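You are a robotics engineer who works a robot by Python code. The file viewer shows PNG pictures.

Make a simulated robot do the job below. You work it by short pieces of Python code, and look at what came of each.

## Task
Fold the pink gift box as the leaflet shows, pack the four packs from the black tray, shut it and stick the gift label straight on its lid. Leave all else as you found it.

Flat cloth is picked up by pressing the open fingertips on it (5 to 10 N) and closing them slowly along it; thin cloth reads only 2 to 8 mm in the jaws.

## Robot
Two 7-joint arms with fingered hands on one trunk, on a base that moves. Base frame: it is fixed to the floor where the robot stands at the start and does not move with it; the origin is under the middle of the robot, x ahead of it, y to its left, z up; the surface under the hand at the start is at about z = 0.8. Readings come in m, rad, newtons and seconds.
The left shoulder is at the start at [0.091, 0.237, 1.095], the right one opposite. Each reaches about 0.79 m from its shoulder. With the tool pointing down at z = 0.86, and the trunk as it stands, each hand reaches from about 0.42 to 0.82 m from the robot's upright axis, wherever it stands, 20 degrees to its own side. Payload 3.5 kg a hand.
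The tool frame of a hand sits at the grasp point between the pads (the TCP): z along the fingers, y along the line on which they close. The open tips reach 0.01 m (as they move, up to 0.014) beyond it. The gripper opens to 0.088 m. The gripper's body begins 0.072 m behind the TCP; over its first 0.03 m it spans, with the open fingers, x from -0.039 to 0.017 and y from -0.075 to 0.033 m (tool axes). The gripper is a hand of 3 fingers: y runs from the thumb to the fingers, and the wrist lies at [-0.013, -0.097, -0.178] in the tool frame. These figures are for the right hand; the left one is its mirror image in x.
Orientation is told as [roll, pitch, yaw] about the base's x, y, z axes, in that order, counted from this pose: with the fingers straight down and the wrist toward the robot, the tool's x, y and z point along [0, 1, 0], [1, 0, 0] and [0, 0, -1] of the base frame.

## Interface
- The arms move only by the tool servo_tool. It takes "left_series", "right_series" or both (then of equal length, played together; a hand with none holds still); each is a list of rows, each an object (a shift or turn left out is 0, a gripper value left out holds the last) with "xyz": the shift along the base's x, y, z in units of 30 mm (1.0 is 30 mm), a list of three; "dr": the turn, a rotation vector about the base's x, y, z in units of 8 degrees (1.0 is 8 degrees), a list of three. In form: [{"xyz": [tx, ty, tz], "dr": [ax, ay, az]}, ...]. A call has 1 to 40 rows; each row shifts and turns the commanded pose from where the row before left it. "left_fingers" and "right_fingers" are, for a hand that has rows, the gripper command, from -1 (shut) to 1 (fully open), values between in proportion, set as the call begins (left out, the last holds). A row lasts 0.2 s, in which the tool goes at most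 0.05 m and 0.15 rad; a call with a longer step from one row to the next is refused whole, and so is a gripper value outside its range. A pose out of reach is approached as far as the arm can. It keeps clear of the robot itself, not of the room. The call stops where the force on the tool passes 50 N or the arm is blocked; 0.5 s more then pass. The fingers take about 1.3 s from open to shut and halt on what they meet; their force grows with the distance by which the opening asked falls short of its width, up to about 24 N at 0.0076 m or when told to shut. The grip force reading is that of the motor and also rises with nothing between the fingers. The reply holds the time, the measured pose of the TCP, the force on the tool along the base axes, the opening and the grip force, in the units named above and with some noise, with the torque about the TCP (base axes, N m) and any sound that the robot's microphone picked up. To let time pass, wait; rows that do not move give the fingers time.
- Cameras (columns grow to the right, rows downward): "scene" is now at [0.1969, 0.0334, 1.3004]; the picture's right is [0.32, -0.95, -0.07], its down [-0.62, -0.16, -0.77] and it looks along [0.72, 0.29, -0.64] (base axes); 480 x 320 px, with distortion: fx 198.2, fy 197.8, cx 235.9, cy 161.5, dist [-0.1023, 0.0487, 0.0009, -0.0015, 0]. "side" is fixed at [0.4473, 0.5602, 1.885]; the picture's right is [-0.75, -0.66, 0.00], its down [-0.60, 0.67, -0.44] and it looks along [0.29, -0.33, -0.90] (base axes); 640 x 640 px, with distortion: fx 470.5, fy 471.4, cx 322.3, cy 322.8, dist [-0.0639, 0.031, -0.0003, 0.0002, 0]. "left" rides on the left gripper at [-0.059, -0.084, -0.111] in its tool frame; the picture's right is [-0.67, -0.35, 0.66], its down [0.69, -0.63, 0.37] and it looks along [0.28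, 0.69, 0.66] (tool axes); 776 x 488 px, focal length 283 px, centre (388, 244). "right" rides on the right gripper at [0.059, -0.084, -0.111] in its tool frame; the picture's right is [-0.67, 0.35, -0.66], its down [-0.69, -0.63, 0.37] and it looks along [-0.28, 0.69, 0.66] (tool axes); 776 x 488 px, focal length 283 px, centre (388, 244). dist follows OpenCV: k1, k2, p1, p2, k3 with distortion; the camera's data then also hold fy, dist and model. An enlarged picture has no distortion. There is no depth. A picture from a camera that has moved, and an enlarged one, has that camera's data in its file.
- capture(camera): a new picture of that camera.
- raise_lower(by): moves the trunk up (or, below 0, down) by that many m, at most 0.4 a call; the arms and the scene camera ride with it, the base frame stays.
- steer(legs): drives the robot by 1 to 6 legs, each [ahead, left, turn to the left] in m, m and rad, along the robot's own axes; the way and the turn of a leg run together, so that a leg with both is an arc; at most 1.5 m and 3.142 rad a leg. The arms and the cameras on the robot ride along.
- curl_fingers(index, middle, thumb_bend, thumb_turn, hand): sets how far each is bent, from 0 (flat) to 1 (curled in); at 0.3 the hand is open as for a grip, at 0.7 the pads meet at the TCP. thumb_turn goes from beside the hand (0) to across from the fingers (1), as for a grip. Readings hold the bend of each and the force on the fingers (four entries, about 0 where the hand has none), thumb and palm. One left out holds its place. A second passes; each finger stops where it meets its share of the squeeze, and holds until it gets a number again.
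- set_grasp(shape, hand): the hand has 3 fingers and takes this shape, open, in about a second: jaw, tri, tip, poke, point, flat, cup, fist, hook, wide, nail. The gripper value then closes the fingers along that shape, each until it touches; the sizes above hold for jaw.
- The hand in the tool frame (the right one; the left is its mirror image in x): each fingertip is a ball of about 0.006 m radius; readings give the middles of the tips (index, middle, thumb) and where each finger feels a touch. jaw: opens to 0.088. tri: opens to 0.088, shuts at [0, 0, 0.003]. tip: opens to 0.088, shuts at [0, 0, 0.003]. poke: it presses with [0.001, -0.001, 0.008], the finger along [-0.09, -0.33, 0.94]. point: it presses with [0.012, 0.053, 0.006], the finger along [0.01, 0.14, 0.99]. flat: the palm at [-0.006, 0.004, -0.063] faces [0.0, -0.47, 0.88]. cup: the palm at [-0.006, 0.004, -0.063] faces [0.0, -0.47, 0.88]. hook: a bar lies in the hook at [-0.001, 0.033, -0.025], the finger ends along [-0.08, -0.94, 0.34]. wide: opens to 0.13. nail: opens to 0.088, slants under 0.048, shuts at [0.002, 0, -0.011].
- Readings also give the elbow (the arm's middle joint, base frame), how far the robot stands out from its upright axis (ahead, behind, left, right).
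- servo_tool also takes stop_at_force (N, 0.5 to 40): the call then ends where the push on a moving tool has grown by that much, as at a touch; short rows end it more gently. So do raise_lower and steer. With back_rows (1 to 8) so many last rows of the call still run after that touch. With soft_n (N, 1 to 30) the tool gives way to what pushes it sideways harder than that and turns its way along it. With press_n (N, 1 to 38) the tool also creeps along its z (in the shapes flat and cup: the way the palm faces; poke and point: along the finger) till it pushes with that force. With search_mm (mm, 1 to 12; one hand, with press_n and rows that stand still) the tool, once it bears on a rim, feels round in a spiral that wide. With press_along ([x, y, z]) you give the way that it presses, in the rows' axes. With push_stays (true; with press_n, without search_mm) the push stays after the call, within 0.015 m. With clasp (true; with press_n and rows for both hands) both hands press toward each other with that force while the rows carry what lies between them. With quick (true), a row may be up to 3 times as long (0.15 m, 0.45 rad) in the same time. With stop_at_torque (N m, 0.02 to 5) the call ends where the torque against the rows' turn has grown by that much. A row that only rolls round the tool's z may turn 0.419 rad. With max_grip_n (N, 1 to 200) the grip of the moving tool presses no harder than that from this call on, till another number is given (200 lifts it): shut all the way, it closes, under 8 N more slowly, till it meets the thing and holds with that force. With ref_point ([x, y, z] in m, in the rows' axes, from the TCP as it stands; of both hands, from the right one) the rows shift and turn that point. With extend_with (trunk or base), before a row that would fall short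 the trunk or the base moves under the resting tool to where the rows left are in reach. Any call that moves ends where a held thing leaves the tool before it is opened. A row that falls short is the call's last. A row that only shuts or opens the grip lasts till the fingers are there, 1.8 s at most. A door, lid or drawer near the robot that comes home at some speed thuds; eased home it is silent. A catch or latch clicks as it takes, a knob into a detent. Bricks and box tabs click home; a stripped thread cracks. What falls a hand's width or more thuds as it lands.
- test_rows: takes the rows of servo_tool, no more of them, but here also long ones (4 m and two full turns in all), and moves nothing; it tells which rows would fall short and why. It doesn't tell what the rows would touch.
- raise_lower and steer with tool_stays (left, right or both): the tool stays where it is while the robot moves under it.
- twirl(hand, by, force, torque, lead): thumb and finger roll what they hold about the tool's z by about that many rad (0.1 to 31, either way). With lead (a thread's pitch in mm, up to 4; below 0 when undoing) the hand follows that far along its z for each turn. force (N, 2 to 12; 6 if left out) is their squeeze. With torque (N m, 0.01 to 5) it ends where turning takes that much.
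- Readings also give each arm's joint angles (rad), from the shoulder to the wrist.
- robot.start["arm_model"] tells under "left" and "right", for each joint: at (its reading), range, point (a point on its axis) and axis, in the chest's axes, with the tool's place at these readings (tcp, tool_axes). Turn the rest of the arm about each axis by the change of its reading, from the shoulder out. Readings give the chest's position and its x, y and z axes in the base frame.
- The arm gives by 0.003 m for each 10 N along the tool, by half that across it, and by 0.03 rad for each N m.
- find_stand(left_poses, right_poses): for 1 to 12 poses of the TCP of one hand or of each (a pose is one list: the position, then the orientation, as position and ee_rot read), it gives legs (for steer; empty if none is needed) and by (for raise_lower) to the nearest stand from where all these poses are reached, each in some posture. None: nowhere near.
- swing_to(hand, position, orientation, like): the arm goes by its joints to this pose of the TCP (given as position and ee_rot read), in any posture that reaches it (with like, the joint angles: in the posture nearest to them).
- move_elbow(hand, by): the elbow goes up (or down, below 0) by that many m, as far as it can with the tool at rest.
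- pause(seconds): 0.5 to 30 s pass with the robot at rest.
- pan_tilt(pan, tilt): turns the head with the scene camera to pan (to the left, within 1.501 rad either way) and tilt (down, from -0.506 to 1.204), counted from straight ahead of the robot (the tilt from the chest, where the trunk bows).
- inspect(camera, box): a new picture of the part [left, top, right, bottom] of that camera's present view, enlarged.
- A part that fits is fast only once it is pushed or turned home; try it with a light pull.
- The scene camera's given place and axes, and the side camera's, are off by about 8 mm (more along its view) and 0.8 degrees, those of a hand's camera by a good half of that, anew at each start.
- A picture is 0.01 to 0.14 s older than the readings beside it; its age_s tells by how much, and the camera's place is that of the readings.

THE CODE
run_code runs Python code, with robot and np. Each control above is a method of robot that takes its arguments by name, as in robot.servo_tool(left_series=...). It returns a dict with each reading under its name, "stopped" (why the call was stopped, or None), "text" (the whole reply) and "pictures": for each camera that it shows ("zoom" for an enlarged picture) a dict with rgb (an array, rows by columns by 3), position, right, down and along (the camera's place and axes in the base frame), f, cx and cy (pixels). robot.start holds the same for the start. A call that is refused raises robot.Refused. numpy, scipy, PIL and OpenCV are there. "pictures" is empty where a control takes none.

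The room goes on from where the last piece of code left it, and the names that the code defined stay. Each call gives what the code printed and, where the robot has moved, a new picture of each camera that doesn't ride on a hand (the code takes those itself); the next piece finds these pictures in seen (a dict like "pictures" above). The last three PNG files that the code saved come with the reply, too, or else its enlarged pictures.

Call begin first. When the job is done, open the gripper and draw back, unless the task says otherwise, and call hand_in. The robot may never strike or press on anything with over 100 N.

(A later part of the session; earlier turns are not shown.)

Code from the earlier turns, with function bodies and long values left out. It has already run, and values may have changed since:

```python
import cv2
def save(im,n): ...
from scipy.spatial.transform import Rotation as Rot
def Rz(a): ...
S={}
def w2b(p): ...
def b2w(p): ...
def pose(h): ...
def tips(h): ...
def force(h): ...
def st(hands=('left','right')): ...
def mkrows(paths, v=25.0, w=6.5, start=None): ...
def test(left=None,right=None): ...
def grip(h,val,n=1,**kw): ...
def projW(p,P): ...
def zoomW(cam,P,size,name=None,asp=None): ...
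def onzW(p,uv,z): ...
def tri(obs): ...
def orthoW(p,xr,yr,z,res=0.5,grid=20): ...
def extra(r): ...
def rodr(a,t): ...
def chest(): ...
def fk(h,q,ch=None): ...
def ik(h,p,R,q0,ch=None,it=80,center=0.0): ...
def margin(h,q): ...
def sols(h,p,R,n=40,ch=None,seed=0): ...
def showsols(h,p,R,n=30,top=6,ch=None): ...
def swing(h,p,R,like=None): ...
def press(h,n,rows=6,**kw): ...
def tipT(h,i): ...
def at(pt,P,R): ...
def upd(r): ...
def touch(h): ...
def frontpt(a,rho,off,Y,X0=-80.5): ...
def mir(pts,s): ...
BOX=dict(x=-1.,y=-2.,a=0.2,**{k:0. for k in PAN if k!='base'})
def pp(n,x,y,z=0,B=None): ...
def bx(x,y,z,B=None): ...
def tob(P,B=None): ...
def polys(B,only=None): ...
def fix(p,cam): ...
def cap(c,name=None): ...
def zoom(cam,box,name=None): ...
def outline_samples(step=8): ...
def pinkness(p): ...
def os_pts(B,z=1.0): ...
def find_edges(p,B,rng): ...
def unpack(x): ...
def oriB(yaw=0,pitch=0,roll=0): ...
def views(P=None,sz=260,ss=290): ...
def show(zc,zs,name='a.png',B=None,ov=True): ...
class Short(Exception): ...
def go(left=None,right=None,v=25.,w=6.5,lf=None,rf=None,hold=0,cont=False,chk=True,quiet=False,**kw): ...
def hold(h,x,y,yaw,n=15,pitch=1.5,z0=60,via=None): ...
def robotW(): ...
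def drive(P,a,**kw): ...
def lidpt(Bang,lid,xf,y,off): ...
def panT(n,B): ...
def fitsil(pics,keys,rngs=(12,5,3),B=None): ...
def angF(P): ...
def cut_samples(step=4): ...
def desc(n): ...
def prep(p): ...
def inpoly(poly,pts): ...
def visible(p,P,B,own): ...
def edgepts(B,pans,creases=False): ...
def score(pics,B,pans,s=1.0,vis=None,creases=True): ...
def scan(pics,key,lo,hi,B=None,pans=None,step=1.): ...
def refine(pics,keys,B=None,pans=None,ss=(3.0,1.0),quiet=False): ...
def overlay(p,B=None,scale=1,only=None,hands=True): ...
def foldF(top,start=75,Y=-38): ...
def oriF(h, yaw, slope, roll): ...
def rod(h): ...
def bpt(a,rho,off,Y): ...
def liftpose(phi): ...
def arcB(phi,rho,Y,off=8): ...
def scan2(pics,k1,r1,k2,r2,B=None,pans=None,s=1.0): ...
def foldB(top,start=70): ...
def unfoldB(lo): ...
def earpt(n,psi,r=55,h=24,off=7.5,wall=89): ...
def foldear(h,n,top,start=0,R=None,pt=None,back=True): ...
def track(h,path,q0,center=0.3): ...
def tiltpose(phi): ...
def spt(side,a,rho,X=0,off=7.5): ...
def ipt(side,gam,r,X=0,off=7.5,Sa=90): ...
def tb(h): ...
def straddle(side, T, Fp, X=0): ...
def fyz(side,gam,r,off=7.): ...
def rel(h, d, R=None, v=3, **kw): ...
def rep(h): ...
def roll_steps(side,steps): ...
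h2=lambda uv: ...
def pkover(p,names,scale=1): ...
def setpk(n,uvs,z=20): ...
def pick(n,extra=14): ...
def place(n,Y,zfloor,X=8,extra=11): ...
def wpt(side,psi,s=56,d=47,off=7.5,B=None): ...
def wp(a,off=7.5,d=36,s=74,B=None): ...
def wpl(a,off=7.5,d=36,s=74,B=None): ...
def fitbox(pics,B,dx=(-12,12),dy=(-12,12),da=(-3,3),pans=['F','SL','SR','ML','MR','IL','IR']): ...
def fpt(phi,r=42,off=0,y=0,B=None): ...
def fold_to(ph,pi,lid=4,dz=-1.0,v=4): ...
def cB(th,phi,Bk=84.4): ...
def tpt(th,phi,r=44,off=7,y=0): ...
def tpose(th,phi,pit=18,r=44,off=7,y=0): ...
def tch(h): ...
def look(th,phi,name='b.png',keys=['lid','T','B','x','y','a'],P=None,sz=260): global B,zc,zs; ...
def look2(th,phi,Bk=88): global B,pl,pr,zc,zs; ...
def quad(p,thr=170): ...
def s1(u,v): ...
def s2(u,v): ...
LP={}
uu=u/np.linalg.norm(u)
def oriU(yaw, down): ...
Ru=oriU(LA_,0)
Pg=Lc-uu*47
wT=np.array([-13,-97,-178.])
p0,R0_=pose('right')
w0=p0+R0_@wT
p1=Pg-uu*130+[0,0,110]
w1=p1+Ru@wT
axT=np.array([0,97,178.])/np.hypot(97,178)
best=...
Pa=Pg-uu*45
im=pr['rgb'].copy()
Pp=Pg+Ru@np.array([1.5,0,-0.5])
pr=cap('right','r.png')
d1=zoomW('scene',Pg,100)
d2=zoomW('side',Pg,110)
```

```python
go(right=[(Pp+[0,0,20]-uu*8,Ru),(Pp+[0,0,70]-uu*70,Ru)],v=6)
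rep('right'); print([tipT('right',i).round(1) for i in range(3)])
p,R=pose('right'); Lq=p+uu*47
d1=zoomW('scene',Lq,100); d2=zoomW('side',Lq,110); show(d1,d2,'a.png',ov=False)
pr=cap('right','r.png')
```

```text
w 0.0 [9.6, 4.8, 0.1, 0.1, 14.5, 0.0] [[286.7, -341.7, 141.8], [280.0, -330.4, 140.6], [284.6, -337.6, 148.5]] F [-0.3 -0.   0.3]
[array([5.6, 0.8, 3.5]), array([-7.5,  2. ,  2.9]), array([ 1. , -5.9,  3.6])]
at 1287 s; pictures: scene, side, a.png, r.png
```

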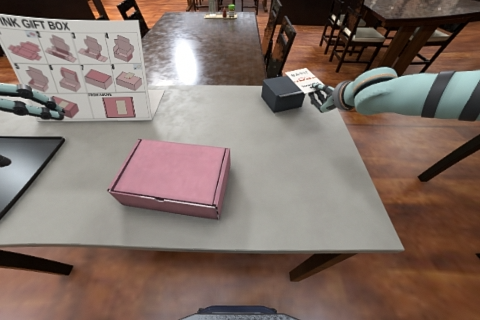

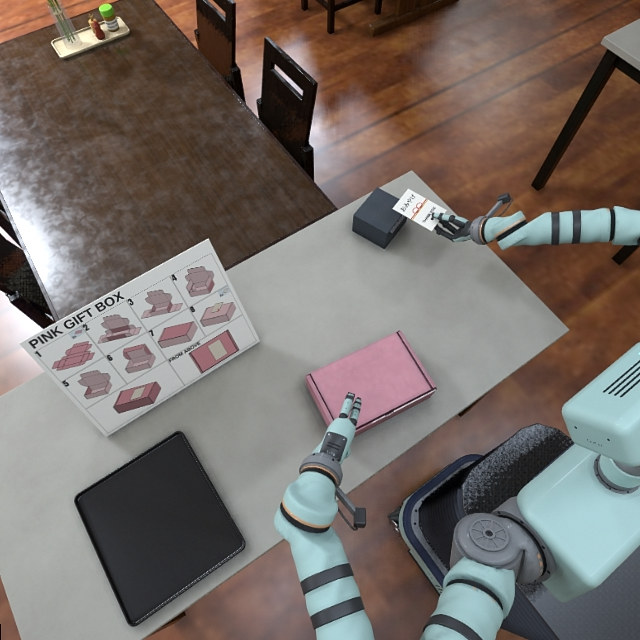

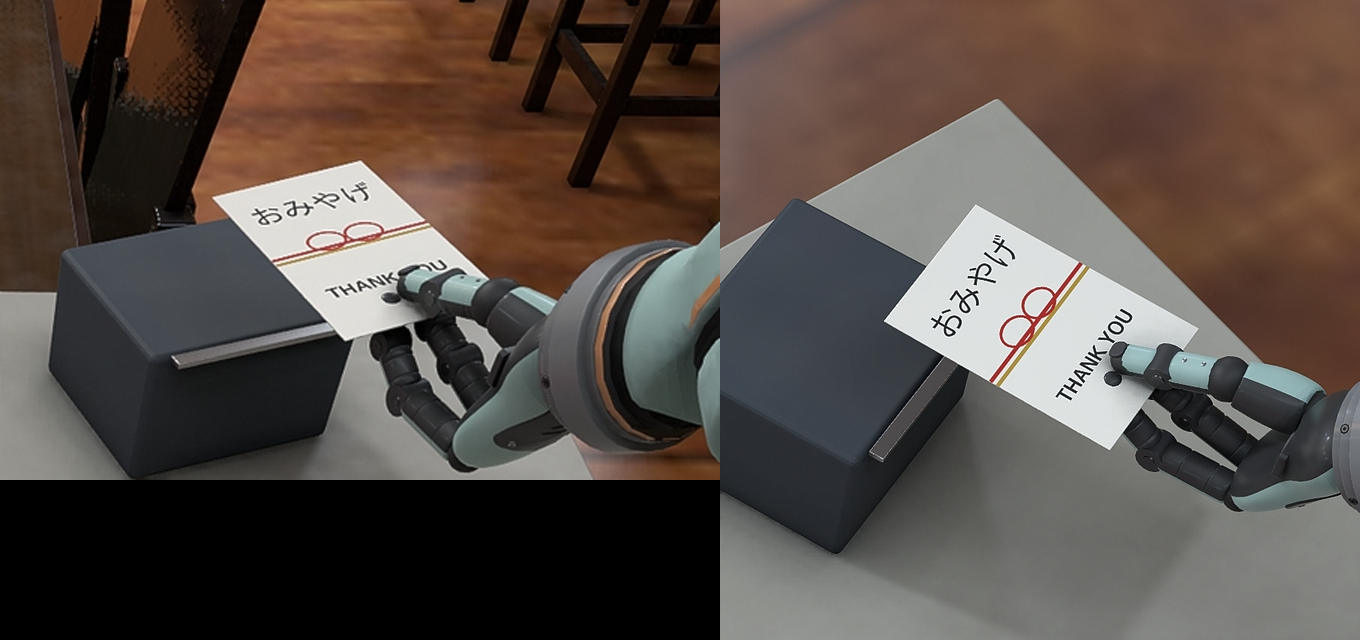

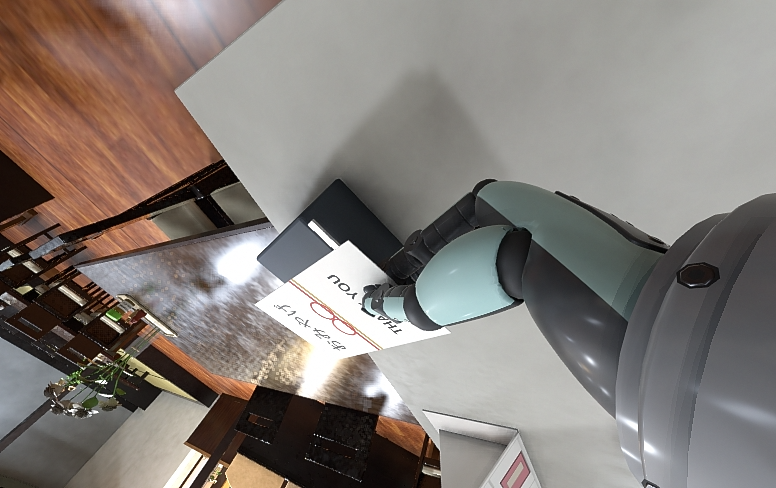

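```python
from scipy.optimize import least_squares
LL,LWd=114.0,76.5
CORN=np.array([[LL/2,LWd/2,0],[LL/2,-LWd/2,0],[-LL/2,-LWd/2,0],[-LL/2,LWd/2,0]]) # farL farR nearR nearL
def labpts(x,C=CORN): return x[:3]+Rot.from_euler('ZYX',x[3:],degrees=True).apply(C)
def sc(u,v): return ((u+.5)/1.5-.5,(v+.5)/1.5-.5)
def sd(u,v): return (u-720,v)
obs=[(d1,0,sc(212.5,196)),(d1,1,sc(361,160.5)),(d1,3,sc(343,341)),
     (d2,0,sd(884,321)),(d2,1,sd(976,205)),(d2,2,sd(1198,328)),(d2,3,sd(1110.5,449.5))]
def fitlab(obs,x0):
    r=least_squares(lambda x:np.concatenate([np.ravel(projW(p,labpts(x)[i]))-uv for p,i,uv in obs]),x0)
    return r.x,np.abs(r.fun).max()
xl,e=fitlab(obs,np.r_[Lq,40.8,0,0]); print(xl.round(2),e)
p,R=pose('right')
def inhand(x,p,R): return R.T@(x[:3]-p), R.T@Rot.from_euler('ZYX',x[3:],degrees=True).as_matrix()
cT,RT=inhand(xl,p,R); print(cT.round(1),RT.round(3))
for i in range(4): print(np.ravel(projW(pr,labpts(xl)[i])).round())
for nm,a,b in (('pip',sc(392,398),sd(1147,456)),('mcp',sc(462,456),sd(1236,495))):
    P,e=tri([(d1,a),(d2,b)]); print(nm,(R.T@(P-p)).round(),e)
```

```text
[ 385.59 -266.49  146.5    40.57   -2.15   -3.56] 2.274554606228776
[-1.1 -3.9 46.7] [[ 0.008 -0.998 -0.063]
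 [-0.038  0.062 -0.997]
 [ 0.999  0.01  -0.038]]
[332. 364.]
[252. 308.]
[345. 247.]
[447. 338.]
pip [-13.  28. -19.] [1.3 1.3]
mcp [ -7.  29. -61.] [1. 1.]
at 1287 s; pictures: none, as the robot has not moved
```

```python
go(right=(np.array([215,-330,215.]),oriU(32,8)),v=14,w=3)
drive(bx(-575,-20,0),BOX['a']-4)
rep('right'); print(tob(pose('right')[0]),tob(pose('left')[0]))
def labpose(al,h=0.0,X=0.0,Y=-20.0,dyaw=0.0):
    # label with far edge at box X+57, h above the lid there, sloping down toward it by al
    Rl=Rz(BOX['a']+dyaw)@Rot.from_euler('Y',al,degrees=True).as_matrix()
    far=bx(X+LL/2,Y,ZL+h); c=far-Rl@np.array([LL/2,0,0])
    R=Rl@RT.T
    return c-R@cT,R
ZL=74.5
zc,zs=views(bx(0,0,70),180,180)
B=refine([zc,zs],['x','y','a','lid','B','F'],BOX); show(zc,zs,'b.png',B)
for s in (0,22,77,134,154): print(s,tob(pp('lid',152.5+s,-20,-1,B)).round(1))
pth=[labpose(22,70),labpose(22,0)]
test(right=pth)
for q,ok,m in track('right',[pose('right')]+pth,S['right_joint angles']): print(q.round(2),ok,round(m,2))
p,R=pth[-1]; print('tcp',tob(p).round(),'wrist',tob(p+R@wT).round(),'cam',tob(p+R@[59,-84,-111]).round())
for yaw,pit in ((-90,15),(-80,25),(-100,25)):
    print(yaw,pit); showsols('left',bx(45,-20,88),oriB(yaw,pit),top=3)
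print(S['left_joint angles'])
```

```text
robot (array([-547.725, -178.902]), np.float64(8.861744352783024)) None
w 0.0 [9.6, 4.5, 0.0, 0.0, 14.3, 0.1] [[-2.6, -264.9, 213.9], [-5.0, -252.0, 212.8], [-2.2, -260.2, 220.6]] F [ 0.2 -1.  -0.3]
[  -6.617 -259.749  215.2  ] [-145.988  243.195  259.2  ]
refine {'x': 2.1, 'y': -30.3, 'a': 12.8, 'lid': 92.5, 'B': 89.7, 'F': 89.1} score 46.1
0 [ 79.8 -20.   75.6]
22 [ 57.9 -20.   74.8]
77 [  2.9 -20.   72.6]
134 [-54.  -20.   70.4]
154 [-74.  -20.   69.6]
every row is in reach
right fingertips at the last pose, as now bent (base frame): [[0.555, 0.22, 0.91], [0.56, 0.233, 0.91], [0.559, 0.223, 0.916]]
[ 2.06  1.44 -1.61  2.22  1.45 -1.18 -1.57] True 0.29
[ 2.18  0.62 -1.51  1.82  1.89 -1.57 -1.  ] True 0.69
[ 2.02  0.57 -1.54  1.85  1.7  -1.56 -0.92] True 0.66
tcp [-40. -21. 111.] wrist [-163.  -16.  273.] cam [-108.  -87.  230.]
-90 15
   left [ 1.71  0.88 -1.46  1.26 -0.9   0.99  1.73] m 1.11 elbow [-220.  230.  279.]
   left [ 1.28  0.6  -0.52  1.24 -1.95  1.57  1.82] m 0.91 elbow [-225.  198.  153.]
   left [ 1.27  0.57 -0.48  1.24  2.08 -1.6  -0.38] m 0.78 elbow [-225.  193.  147.]
-80 25
   left [ 1.55  0.97 -1.31  1.44 -0.86  0.7   1.89] m 1.08 elbow [-244.  263.  250.]
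   left [ 1.34  0.88 -0.94  1.43 -1.32  0.9   2.05] m 0.95 elbow [-250.  259.  195.]
   left [ 1.11  0.59 -0.39  1.42 -1.95  1.35  2.02] m 0.91 elbow [-254.  211.  111.]
-100 25
   left [ 1.61  0.8  -1.34  1.06 -0.82  1.27  1.33] m 1.02 elbow [-213.  219.  246.]
   left [ 1.3   0.56 -0.5   1.04 -1.77  1.67  1.47] m 0.96 elbow [-220.  187.  153.]
   left [ 1.25  0.42 -0.22  1.04 -2.13  1.88  1.4 ] m 0.73 elbow [-219.  158.  129.]
[1.279, 2.354, -0.997, 2.222, -0.26, 0.831, 1.695]
at 1292 s; pictures: scene, side, b.png
```

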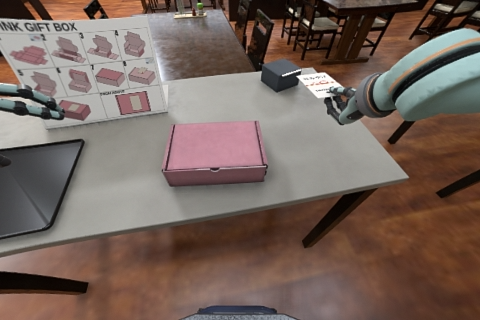

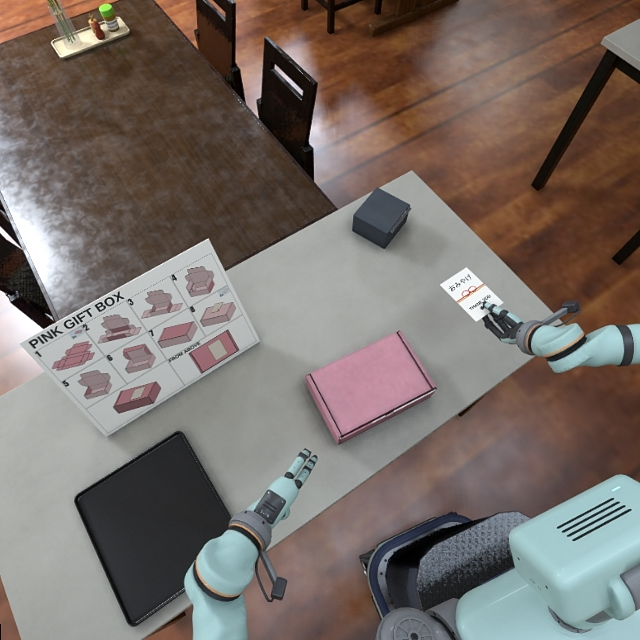

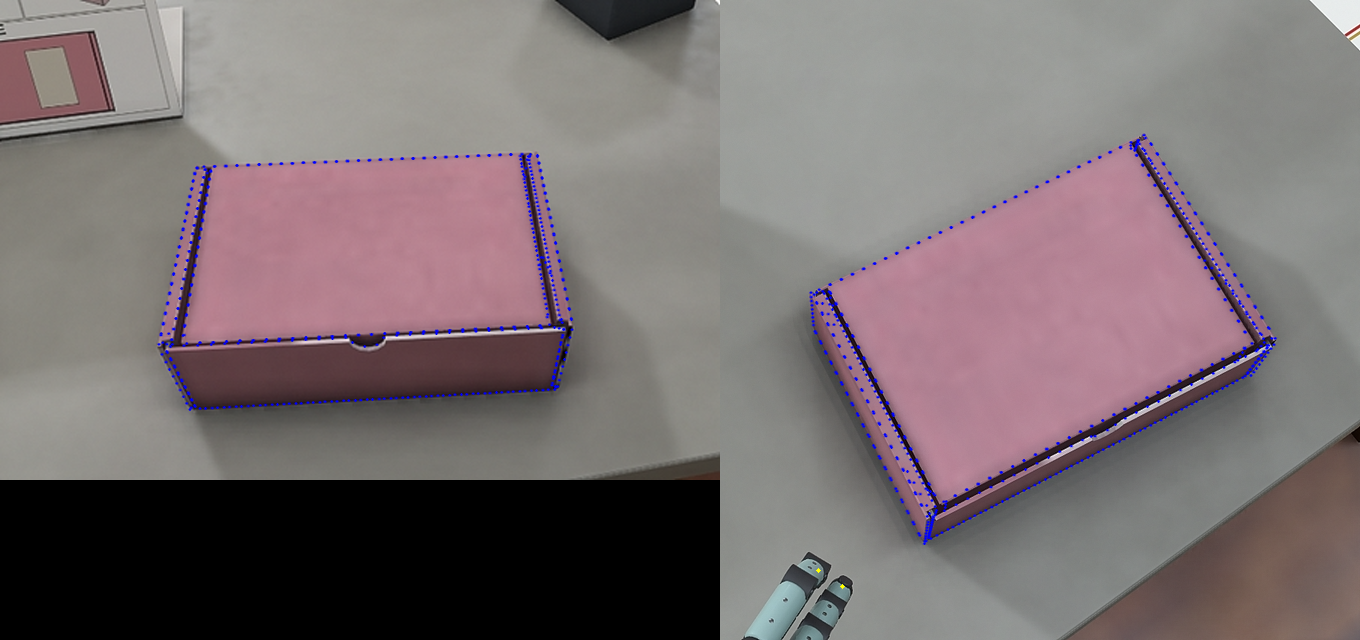

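```python
BOX.update(B); ZL=74.8
upd(robot.set_grasp(shape='poke',hand='left'))
go(right=[labpose(20,75,Y=-120),labpose(20,60),labpose(20,25)],v=12,w=3)
print([tipT('left',i).round(1) for i in range(3)])
rep('right')
go(left=(bx(30,170,190),oriB(-90,19)),v=18)
print([tipT('left',i).round(1) for i in range(3)])
p,R=pose('right'); 
def predlab():
    p,R=pose('right'); return np.r_[p+R@cT,Rot.from_matrix(R@RT).as_euler('ZYX',degrees=True)]
def drawlab(pic,x,col=(0,255,0),scale=1.0,im=None):
    im=(cv2.resize(pic['rgb'],None,fx=scale,fy=scale,interpolation=cv2.INTER_CUBIC) if im is None else im).copy()
    C=labpts(x)
    for i in range(4):
        for t in np.linspace(0,1,12,endpoint=False):
            u=(np.ravel(projW(pic,C[i]*(1-t)+C[(i+1)%4]*t))+.5)*scale-.5
            cv2.circle(im,(int(round(u[0])),int(round(u[1]))),1,col,-1)
    return im
x0=predlab(); print(x0)
zs=zoomW('side',bx(0,-20,90),140); pr=cap('right'); pl=cap('left')
save(drawlab(zs,x0,im=overlay(zs,BOX)),'s.png'); save(drawlab(pr,x0,im=overlay(pr,BOX)),'r.png'); save(drawlab(pl,x0,im=overlay(pl,BOX)),'l.png')
```

```text
[array([-2.2,  0.3,  3. ]), array([  7.4,  -3.3, -38.6]), array([ -5. ,  -1.8, -34.2])]
w 0.0 [10.8, 4.3, 0.0, 0.0, 15.1, 0.0] [[-36.7, -27.8, 132.1], [-38.2, -14.6, 131.6], [-35.5, -22.8, 139.3]] F [ 0.5 -0.2  0. ]
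[array([-2.2,  0.3,  3. ]), array([  7.4,  -3.3, -38.6]), array([ -5. ,  -1.8, -34.2])]
[ 11.92  -49.515 120.719  13.016  19.959   0.099]
at 1303 s; pictures: scene, side, s.png, r.png, l.png
```

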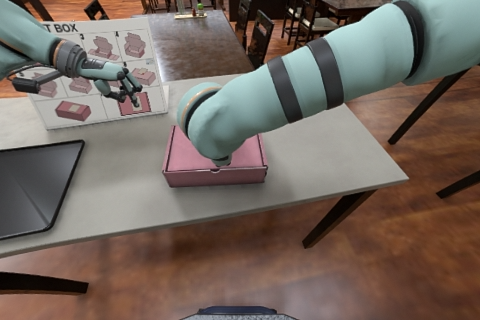

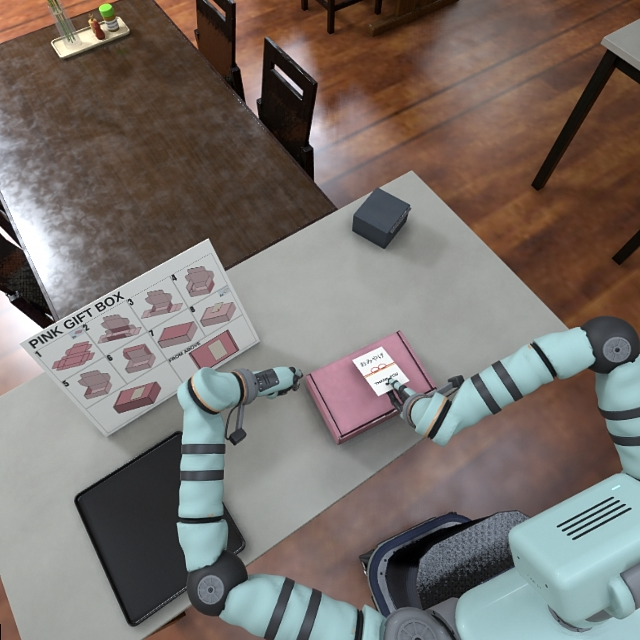

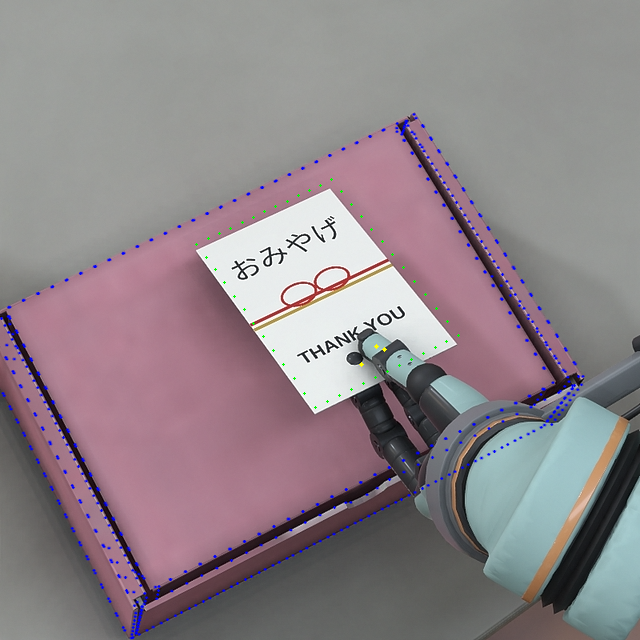

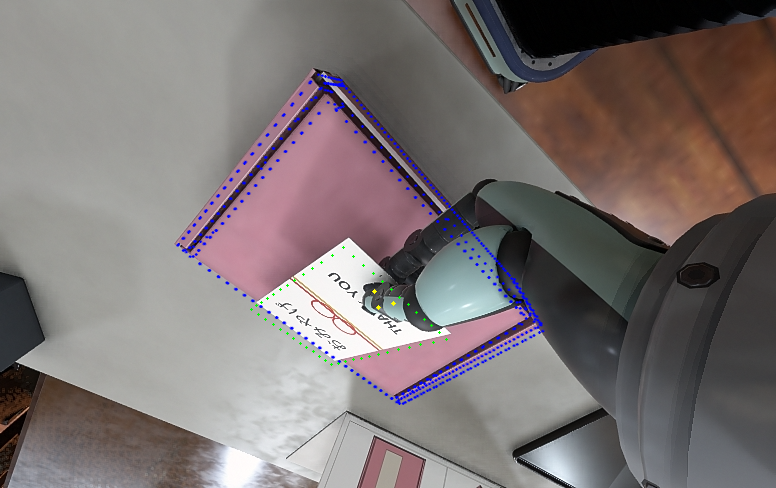

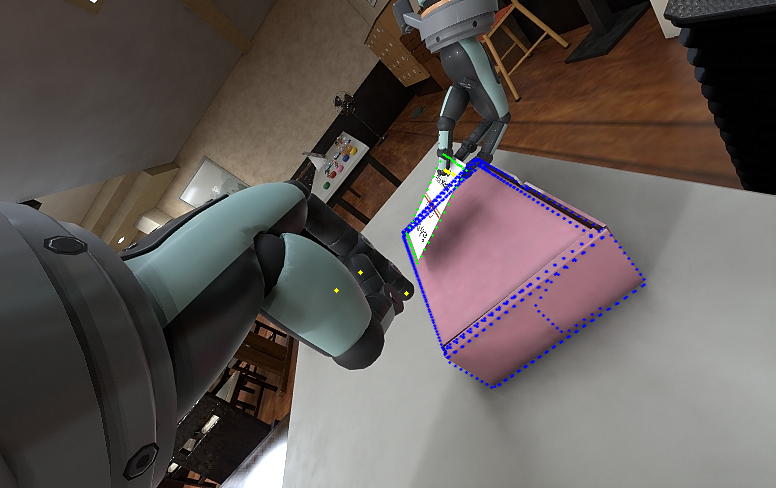

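```python
zl=zoom('left',[330,130,560,290],'l.png')
zr=zoom('right',[230,215,480,385],'r.png')
print(zl['rgb'].shape,zr['rgb'].shape)
for pic in (zl,zr): print([np.ravel(projW(pic,c)).round().tolist() for c in labpts(x0)])
```

```text
(488, 776, 3) (488, 776, 3)
[[303.0, 405.0], [269.0, 314.0], [383.0, 72.0], [451.0, 121.0]]
[[320.0, 428.0], [88.0, 269.0], [354.0, 92.0], [650.0, 355.0]]
at 1303 s; pictures: l.png, r.png
```

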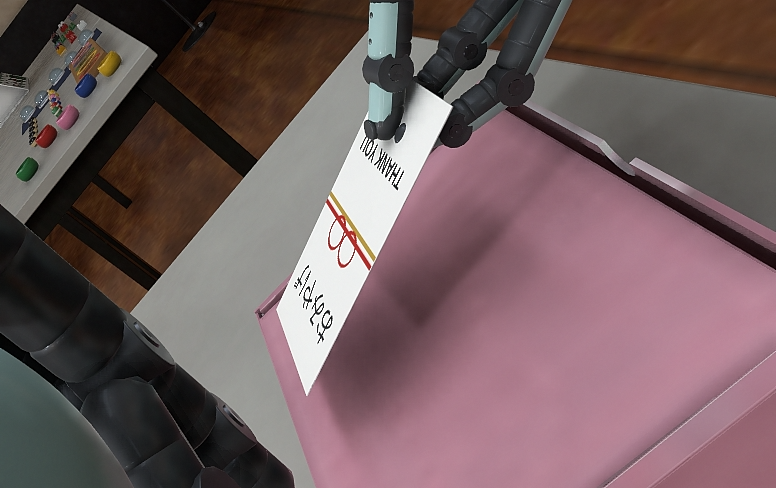

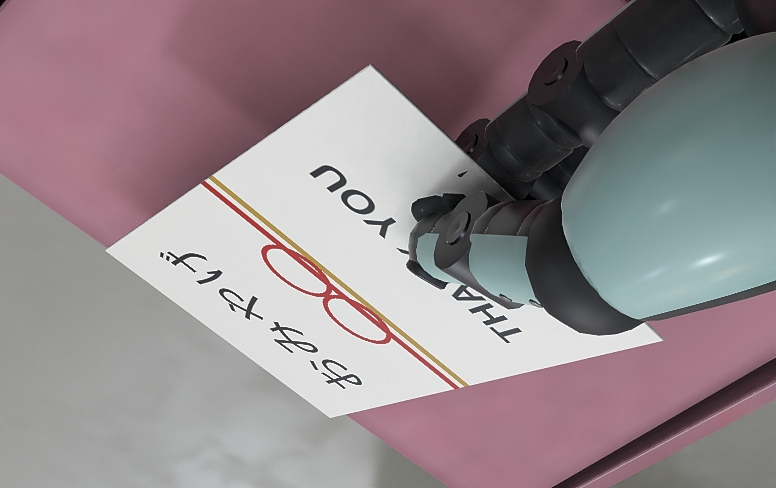

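```python
obs=[(zs,0,(196.5,250)),(zs,1,(330,189)),(zs,2,(457,345)),(zs,3,(309.5,415.5)),
     (zr,0,(331,418)),(zr,1,(105.5,251)),(zr,2,(370.5,64.5)),(zr,3,(663,340.5)),
     (zl,0,(307,395)),(zl,1,(276,311)),(zl,3,(453,107))]
xl,e=fitlab(obs,x0); print(xl.round(2),e,'pred',x0.round(2))
for sub,nm in ((obs[:4]+obs[8:],'side+left'),(obs[:8],'side+right')):
    x_,e=fitlab(sub,x0); print(nm,x_.round(2),e)
print([tob(c).round(1).tolist() for c in labpts(xl)])
p,R=pose('right'); cT,RT=inhand(xl,p,R); print(cT.round(1),RT.round(3))
B=refine([zs,pr,pl],['x','y','a'],BOX); B=refine([zs],['x','y','a'],BOX)
```

```text
[  8.27 -50.48 118.98  13.56  20.06   2.62] 10.436025622969225 pred [ 11.92 -49.51 120.72  13.02  19.96   0.1 ]
side+left [  7.11 -46.9  123.51  12.65  20.74   1.9 ] 3.292608579522721
side+right [  9.17 -49.38 116.78  13.37  19.84   2.24] 6.566965135956025
[[55.1, 17.9, 101.1], [55.0, -58.6, 97.8], [-52.1, -60.0, 136.9], [-51.9, 16.4, 140.2]]
[-0.8 -0.9 43.9] [[-0.001 -1.    -0.022]
 [-0.036  0.022 -0.999]
 [ 0.999 -0.    -0.036]]
refine {'x': 1.5, 'y': -31.1, 'a': 12.3} score 40.9
refine {'x': 2.2, 'y': -30.3, 'a': 12.8} score 19.2
at 1303 s; pictures: none, as the robot has not moved
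```

```python
xa=np.array([8.0,-49.0,120.0,13.1,20.3,2.2]); cT,RT=inhand(xa,p,R)
go(right=labpose(20,7),v=5,w=2); rep('right')
def corners_white(pic,guess,thr=175):
    # fit the label's four edges sub-pixel, starting from guessed corners
    g=cv2.GaussianBlur(pic['rgb'][:,:,1].astype(np.float32),(0,0),0.8); lines=[]
    from scipy.ndimage import map_coordinates
    cen=np.mean(guess,axis=0)
    for i in range(4):
        a,b=np.array(guess[i],float),np.array(guess[(i+1)%4],float); d=(b-a)/np.linalg.norm(b-a); n=np.array([-d[1],d[0]])
        if n@(a-cen)<0: n=-n
        P=[]
        for t in np.linspace(.06,.94,50):
            s=np.arange(-14,14,.25); q=(a+(b-a)*t)[None]+s[:,None]*n
            v=map_coordinates(g,[q[:,1],q[:,0]],order=1); dv=-(v[4:]-v[:-4]); dv[v[:-4]<thr]=0
            idx_=np.where(dv>0.6*dv.max())[0]
            if dv.max()>15:
                k=idx_[-1]; k0=max(0,k-8); k=k0+np.argmax(dv[k0:k+1]); P.append(q[k+2])
        P=np.array(P); l=cv2.fitLine(P.astype(np.float32),cv2.DIST_HUBER,0,0.01,0.01).ravel()
        for _ in range(3):
            r=np.abs((P-l[2:])@np.array([-l[1],l[0]])); Q=P[r<max(0.8,np.percentile(r,60))]; l=cv2.fitLine(Q.astype(np.float32),cv2.DIST_L2,0,0.01,0.01).ravel()
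        lines.append(l)
    C=[]
    for i in range(4):
        l1,l2=lines[i-1],lines[i]; t=np.linalg.solve(np.c_[l1[:2],-l2[:2]],l2[2:]-l1[2:]); C.append(l1[2:]+t[0]*l1[:2])
    return np.array(C)
x0=predlab(); zs=zoomW('side',bx(0,-10,80),140)
cs=corners_white(zs,[np.ravel(projW(zs,c)) for c in labpts(x0)]); print(cs.round(1))
for c,P in zip(cs,labpts(x0)): print(tob(onzW(zs,c,P[2])).round(1),tob(P).round(1))
x_,e=fitlab([(zs,i,cs[i]) for i in range(4)],x0); print(x_.round(2),e)
save(drawlab(zs,x0,im=overlay(zs,BOX)),'s.png')
zl=zoom('left',[330,130,560,290],'l.png')
```

```text
w 0.0 [10.7, 4.5, 0.0, 0.0, 15.2, 0.0] [[-36.1, -27.6, 113.5], [-37.7, -14.5, 112.5], [-34.9, -22.4, 120.6]] F [-0.6 -0.6 -0.1]
[[218.2 248.3]
 [350.2 182.8]
 [473.3 338.9]
 [332.9 411.9]]
[56.8 17.8 81.6] [55.5 18.9 81.6]
[ 57.9 -58.8  81.9] [ 55.6 -57.6  81.9]
[-49.7 -58.3 120.9] [-51.5 -57.6 120.9]
[-50.7  18.4 120.7] [-51.6  18.9 120.7]
[ 11.41 -50.12  97.05  12.71  19.33  -1.56] 0.06610322805477153
at 1304 s; pictures: scene, side, s.png, l.png
```

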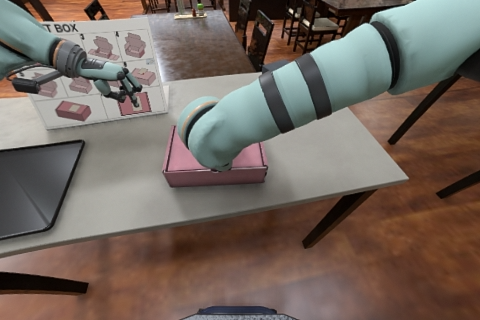

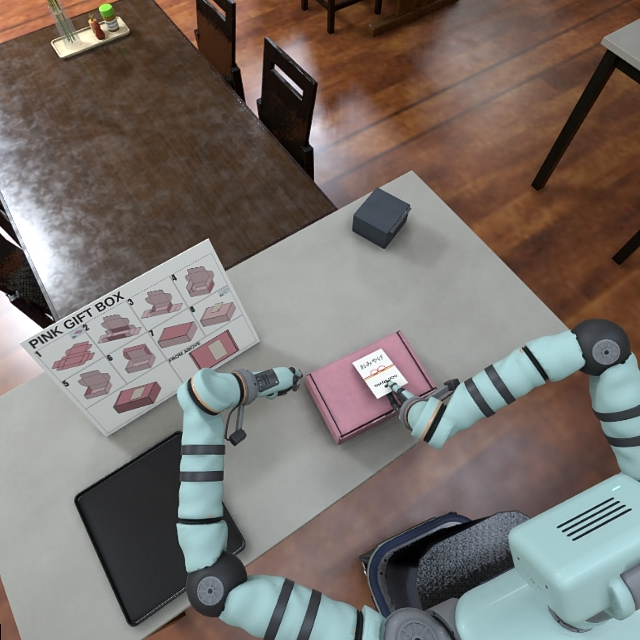

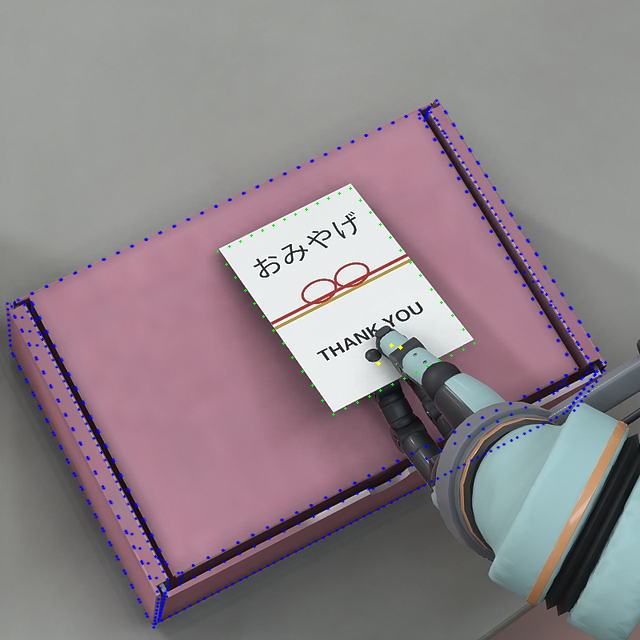

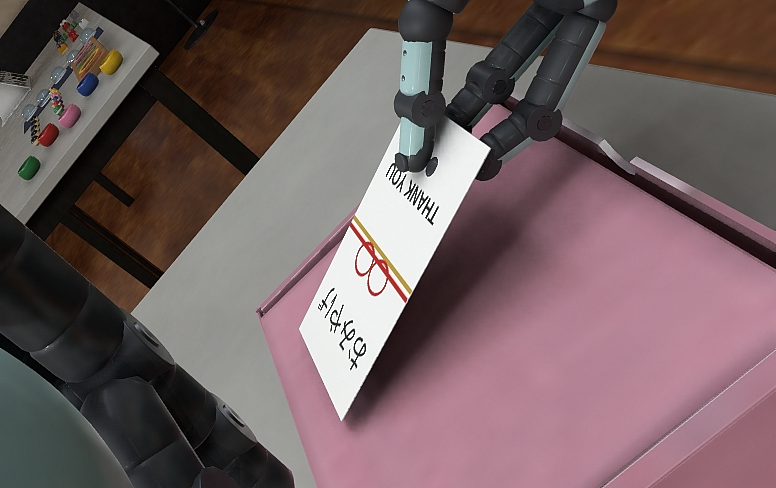

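```python
go(right=labpose(20,-0.5),v=2,w=2,cont=True,hold=2); rep('right')
pkT=tipT('left',0); RP=oriB(-90,19)
go(left=[at(pkT,bx(46,40,140),RP),at(pkT,bx(46,-20,105),RP),at(pkT,bx(46,-20,93),RP)],v=10)
rep('left'); rep('right')
x0=predlab(); zs=zoomW('side',bx(0,-10,80),140)
save(drawlab(zs,x0,im=overlay(zs,BOX)),'s.png')
pl=cap('left','l.png'); zr=zoom('right',[200,190,480,400],'r.png')
```

```text
w 0.0 [10.6, 4.4, 0.1, 0.0, 15.2, 0.0] [[-34.0, -28.7, 105.8], [-35.6, -15.6, 104.8], [-32.9, -23.5, 112.9]] F [ 0.1 -0.4  0.9]
w 0.0 [0.0, 0.0, 0.1, 0.0, 0.0, 0.0] [[47.3, -22.3, 93.1], [56.9, -5.4, 131.2], [44.5, -8.3, 127.6]] F [-0.5  0.5  1.2]
w 0.0 [10.3, 5.3, 0.0, 0.1, 15.7, 0.1] [[-34.2, -29.0, 105.9], [-35.1, -14.9, 104.9], [-31.8, -24.9, 112.9]] F [ 0.   1.1 -0.3]
at 1310 s; pictures: scene, side, s.png, l.png, r.png
```

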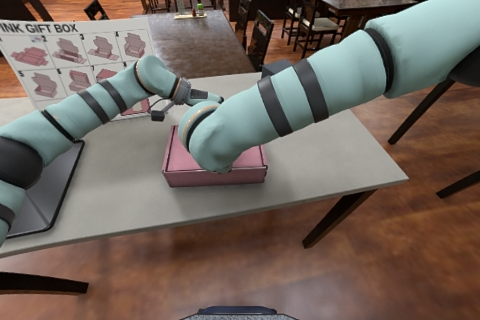

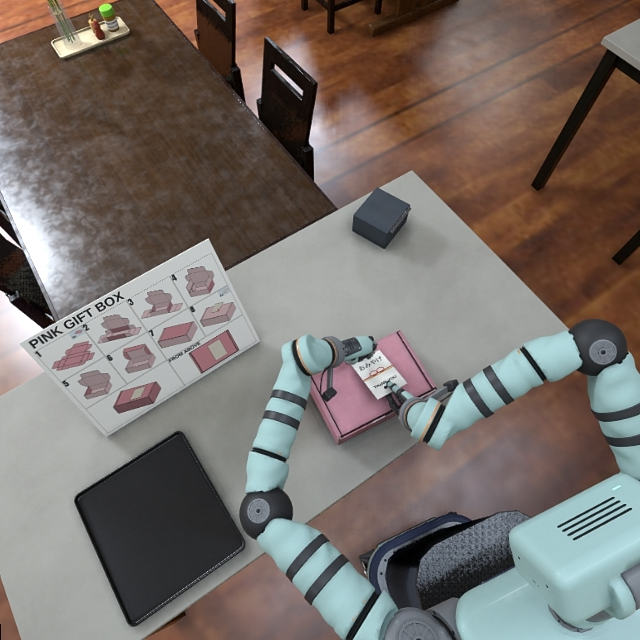

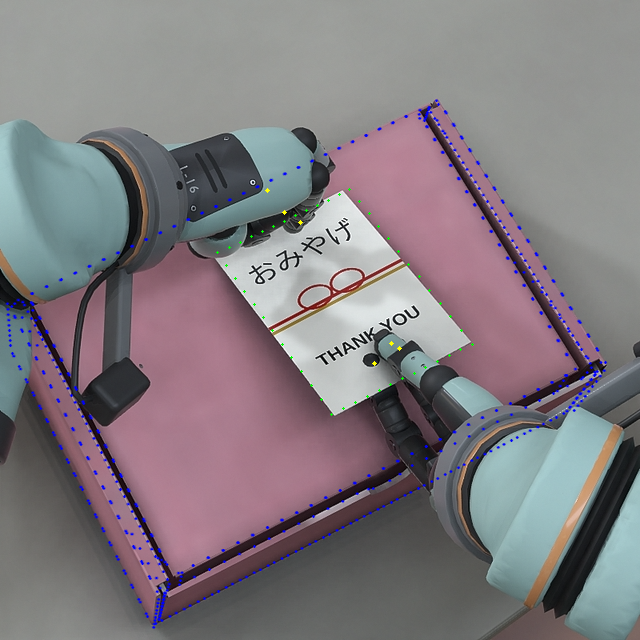

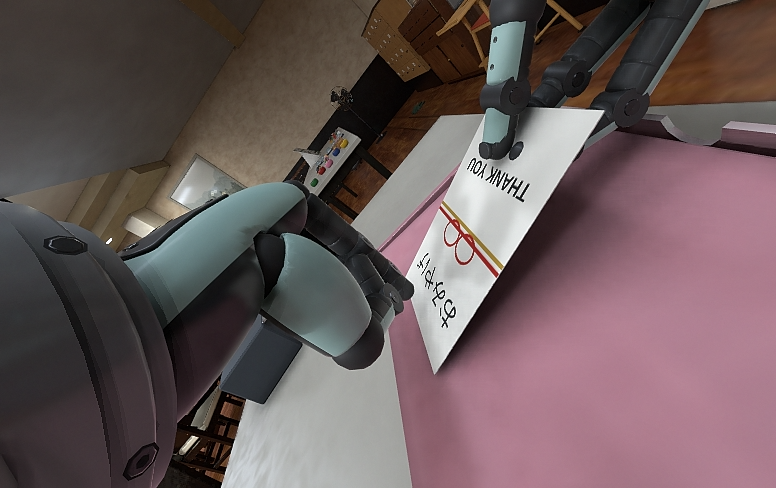

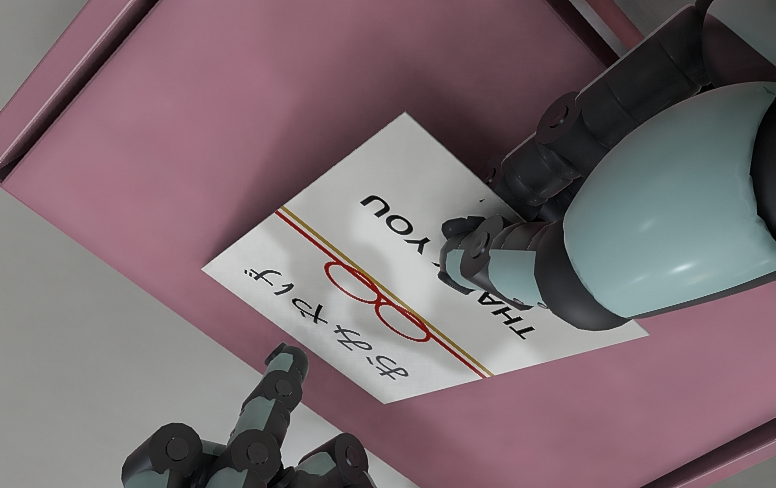

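```python
rel('left',[-1,1,-4],v=2,hold=1); rep('left')
r=press('left',2.5,rows=8,press_along=[0,0,-1],push_stays=True); rep('left'); print(tch('left')); rep('right')
x0=predlab(); zs=zoomW('side',bx(0,-10,80),140)
save(drawlab(zs,x0,im=overlay(zs,BOX)),'s.png')
pl=cap('left','l.png'); zr=zoom('right',[200,190,480,400],'r.png')
```

```text
w 0.0 [0.0, 0.1, 0.1, 0.0, 0.1, 0.0] [[46.8, -20.9, 88.5], [56.4, -4.1, 126.6], [44.0, -6.9, 123.0]] F [ 0.2 -0.2  0.2]
w 0.0 [2.7, 0.0, 0.1, 0.1, 0.0, 0.1] [[45.4, -21.0, 85.0], [54.8, -4.2, 123.3], [42.4, -7.1, 119.7]] F [ 0.7 -0.2  2.9]
[[43.6, -25.5, 80.6], None, None]
w 0.0 [10.5, 5.2, 0.1, 0.1, 14.5, 0.0] [[-34.8, -26.5, 106.0], [-35.5, -15.2, 105.8], [-31.8, -22.3, 112.6]] F [-0.6  0.7  0.2]
at 1314 s; pictures: scene, side, s.png, l.png, r.png
```

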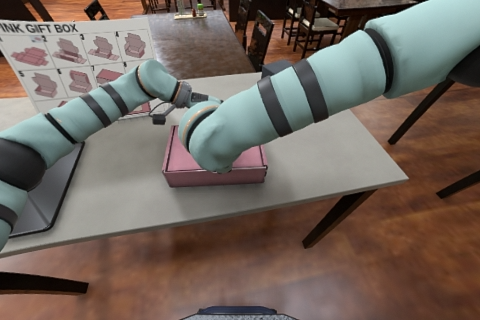

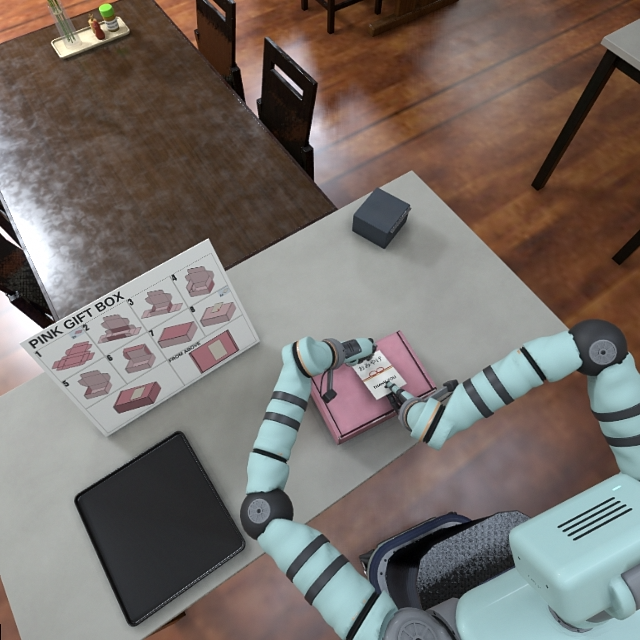

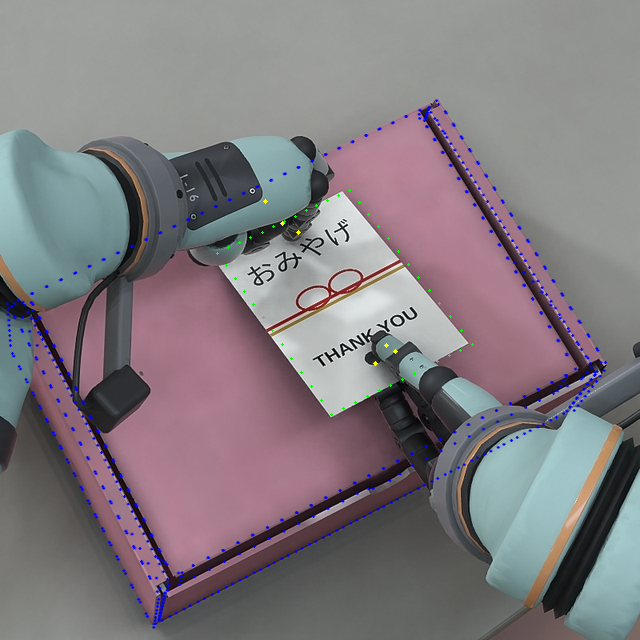

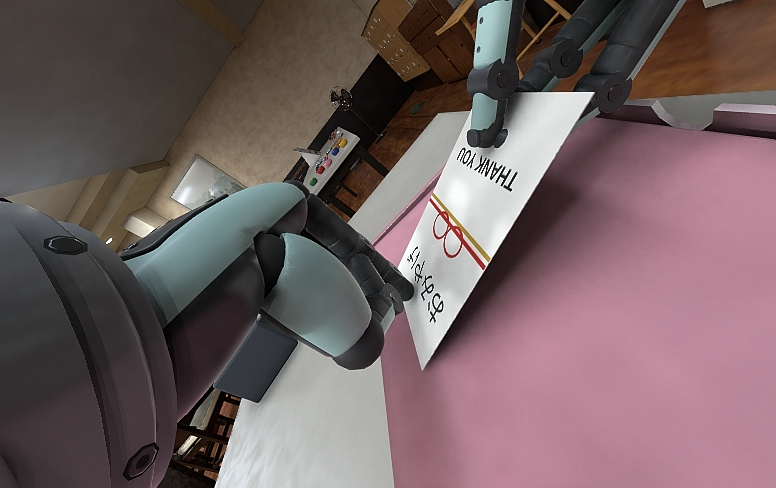

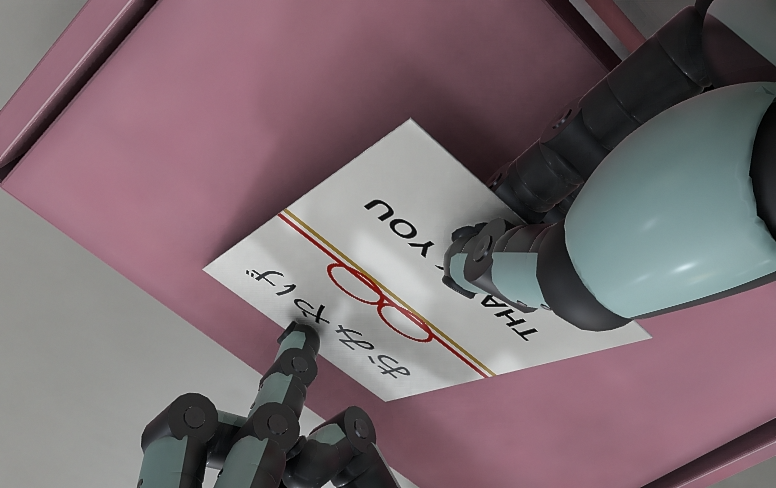

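```python
def labangle(zs,x0):
    C=labpts(x0)
    cs=corners_white(zs,[np.ravel(projW(zs,c)) for c in C],thr=150)
    Q=np.array([tob(onzW(zs,c,P[2])) for c,P in zip(cs,C)])
    print(Q.round(1).tolist())
    a1=np.degrees(np.arctan2(Q[0,1]-Q[3,1],Q[0,0]-Q[3,0])); a2=np.degrees(np.arctan2(Q[1,1]-Q[2,1],Q[1,0]-Q[2,0]))
    a3=np.degrees(np.arctan2(Q[2,0]-Q[3,0],Q[3,1]-Q[2,1])); a4=np.degrees(np.arctan2(Q[1,0]-Q[0,0],Q[0,1]-Q[1,1]))
    print('left,right,near,far edge angles',np.round([a1,a2,a3,a4],2)); return Q
Q=labangle(zs,x0)
B=refine([zs],['x','y','a'],BOX)
print({k:S[k] for k in S if k.startswith('right') and ('bend' in k or 'curl' in k)})
```

```text
[[49.5, 20.1, 73.7], [59.0, -55.3, 74.0], [-48.5, -57.6, 113.1], [-50.6, 18.7, 112.9]]
left,right,near,far edge angles [0.81 1.24 1.58 7.16]
refine {'x': 1.9, 'y': -30.4, 'a': 12.8} score 17.7
{'right_bend': [0.7, 0.71, 0.7, 1.0]}
at 1314 s; pictures: none, as the robot has not moved
```

```python
p,R=pose('right'); pin=bx(45,-21,80); Rr=Rz(-1.3)
go(right=(pin+Rr@(p-pin),Rr@R),v=1,w=0.7,hold=2); rep('right'); rep('left')
x0=predlab(); zs=zoomW('side',bx(0,-10,80),140)
Q=labangle(zs,x0)
save(drawlab(zs,x0,im=overlay(zs,BOX)),'s.png')
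```

```text
w 0.0 [10.9, 4.7, 0.0, 0.0, 14.7, 0.0] [[-36.2, -25.6, 106.6], [-36.6, -14.3, 106.4], [-33.1, -21.4, 113.2]] F [-0.9 -1.3 -0.5]
w 0.0 [2.1, 0.0, 0.1, 0.0, 0.0, 0.1] [[45.2, -19.5, 84.7], [54.8, -4.3, 122.9], [42.3, -5.9, 118.1]] F [ 0.4 -0.5  2.4]
[[49.3, 20.7, 74.6], [57.4, -54.7, 74.9], [-49.9, -55.0, 113.8], [-50.4, 21.2, 113.4]]
left,right,near,far edge angles [-0.28  0.19  0.39  6.17]
at 1315 s; pictures: scene, side, s.png
```

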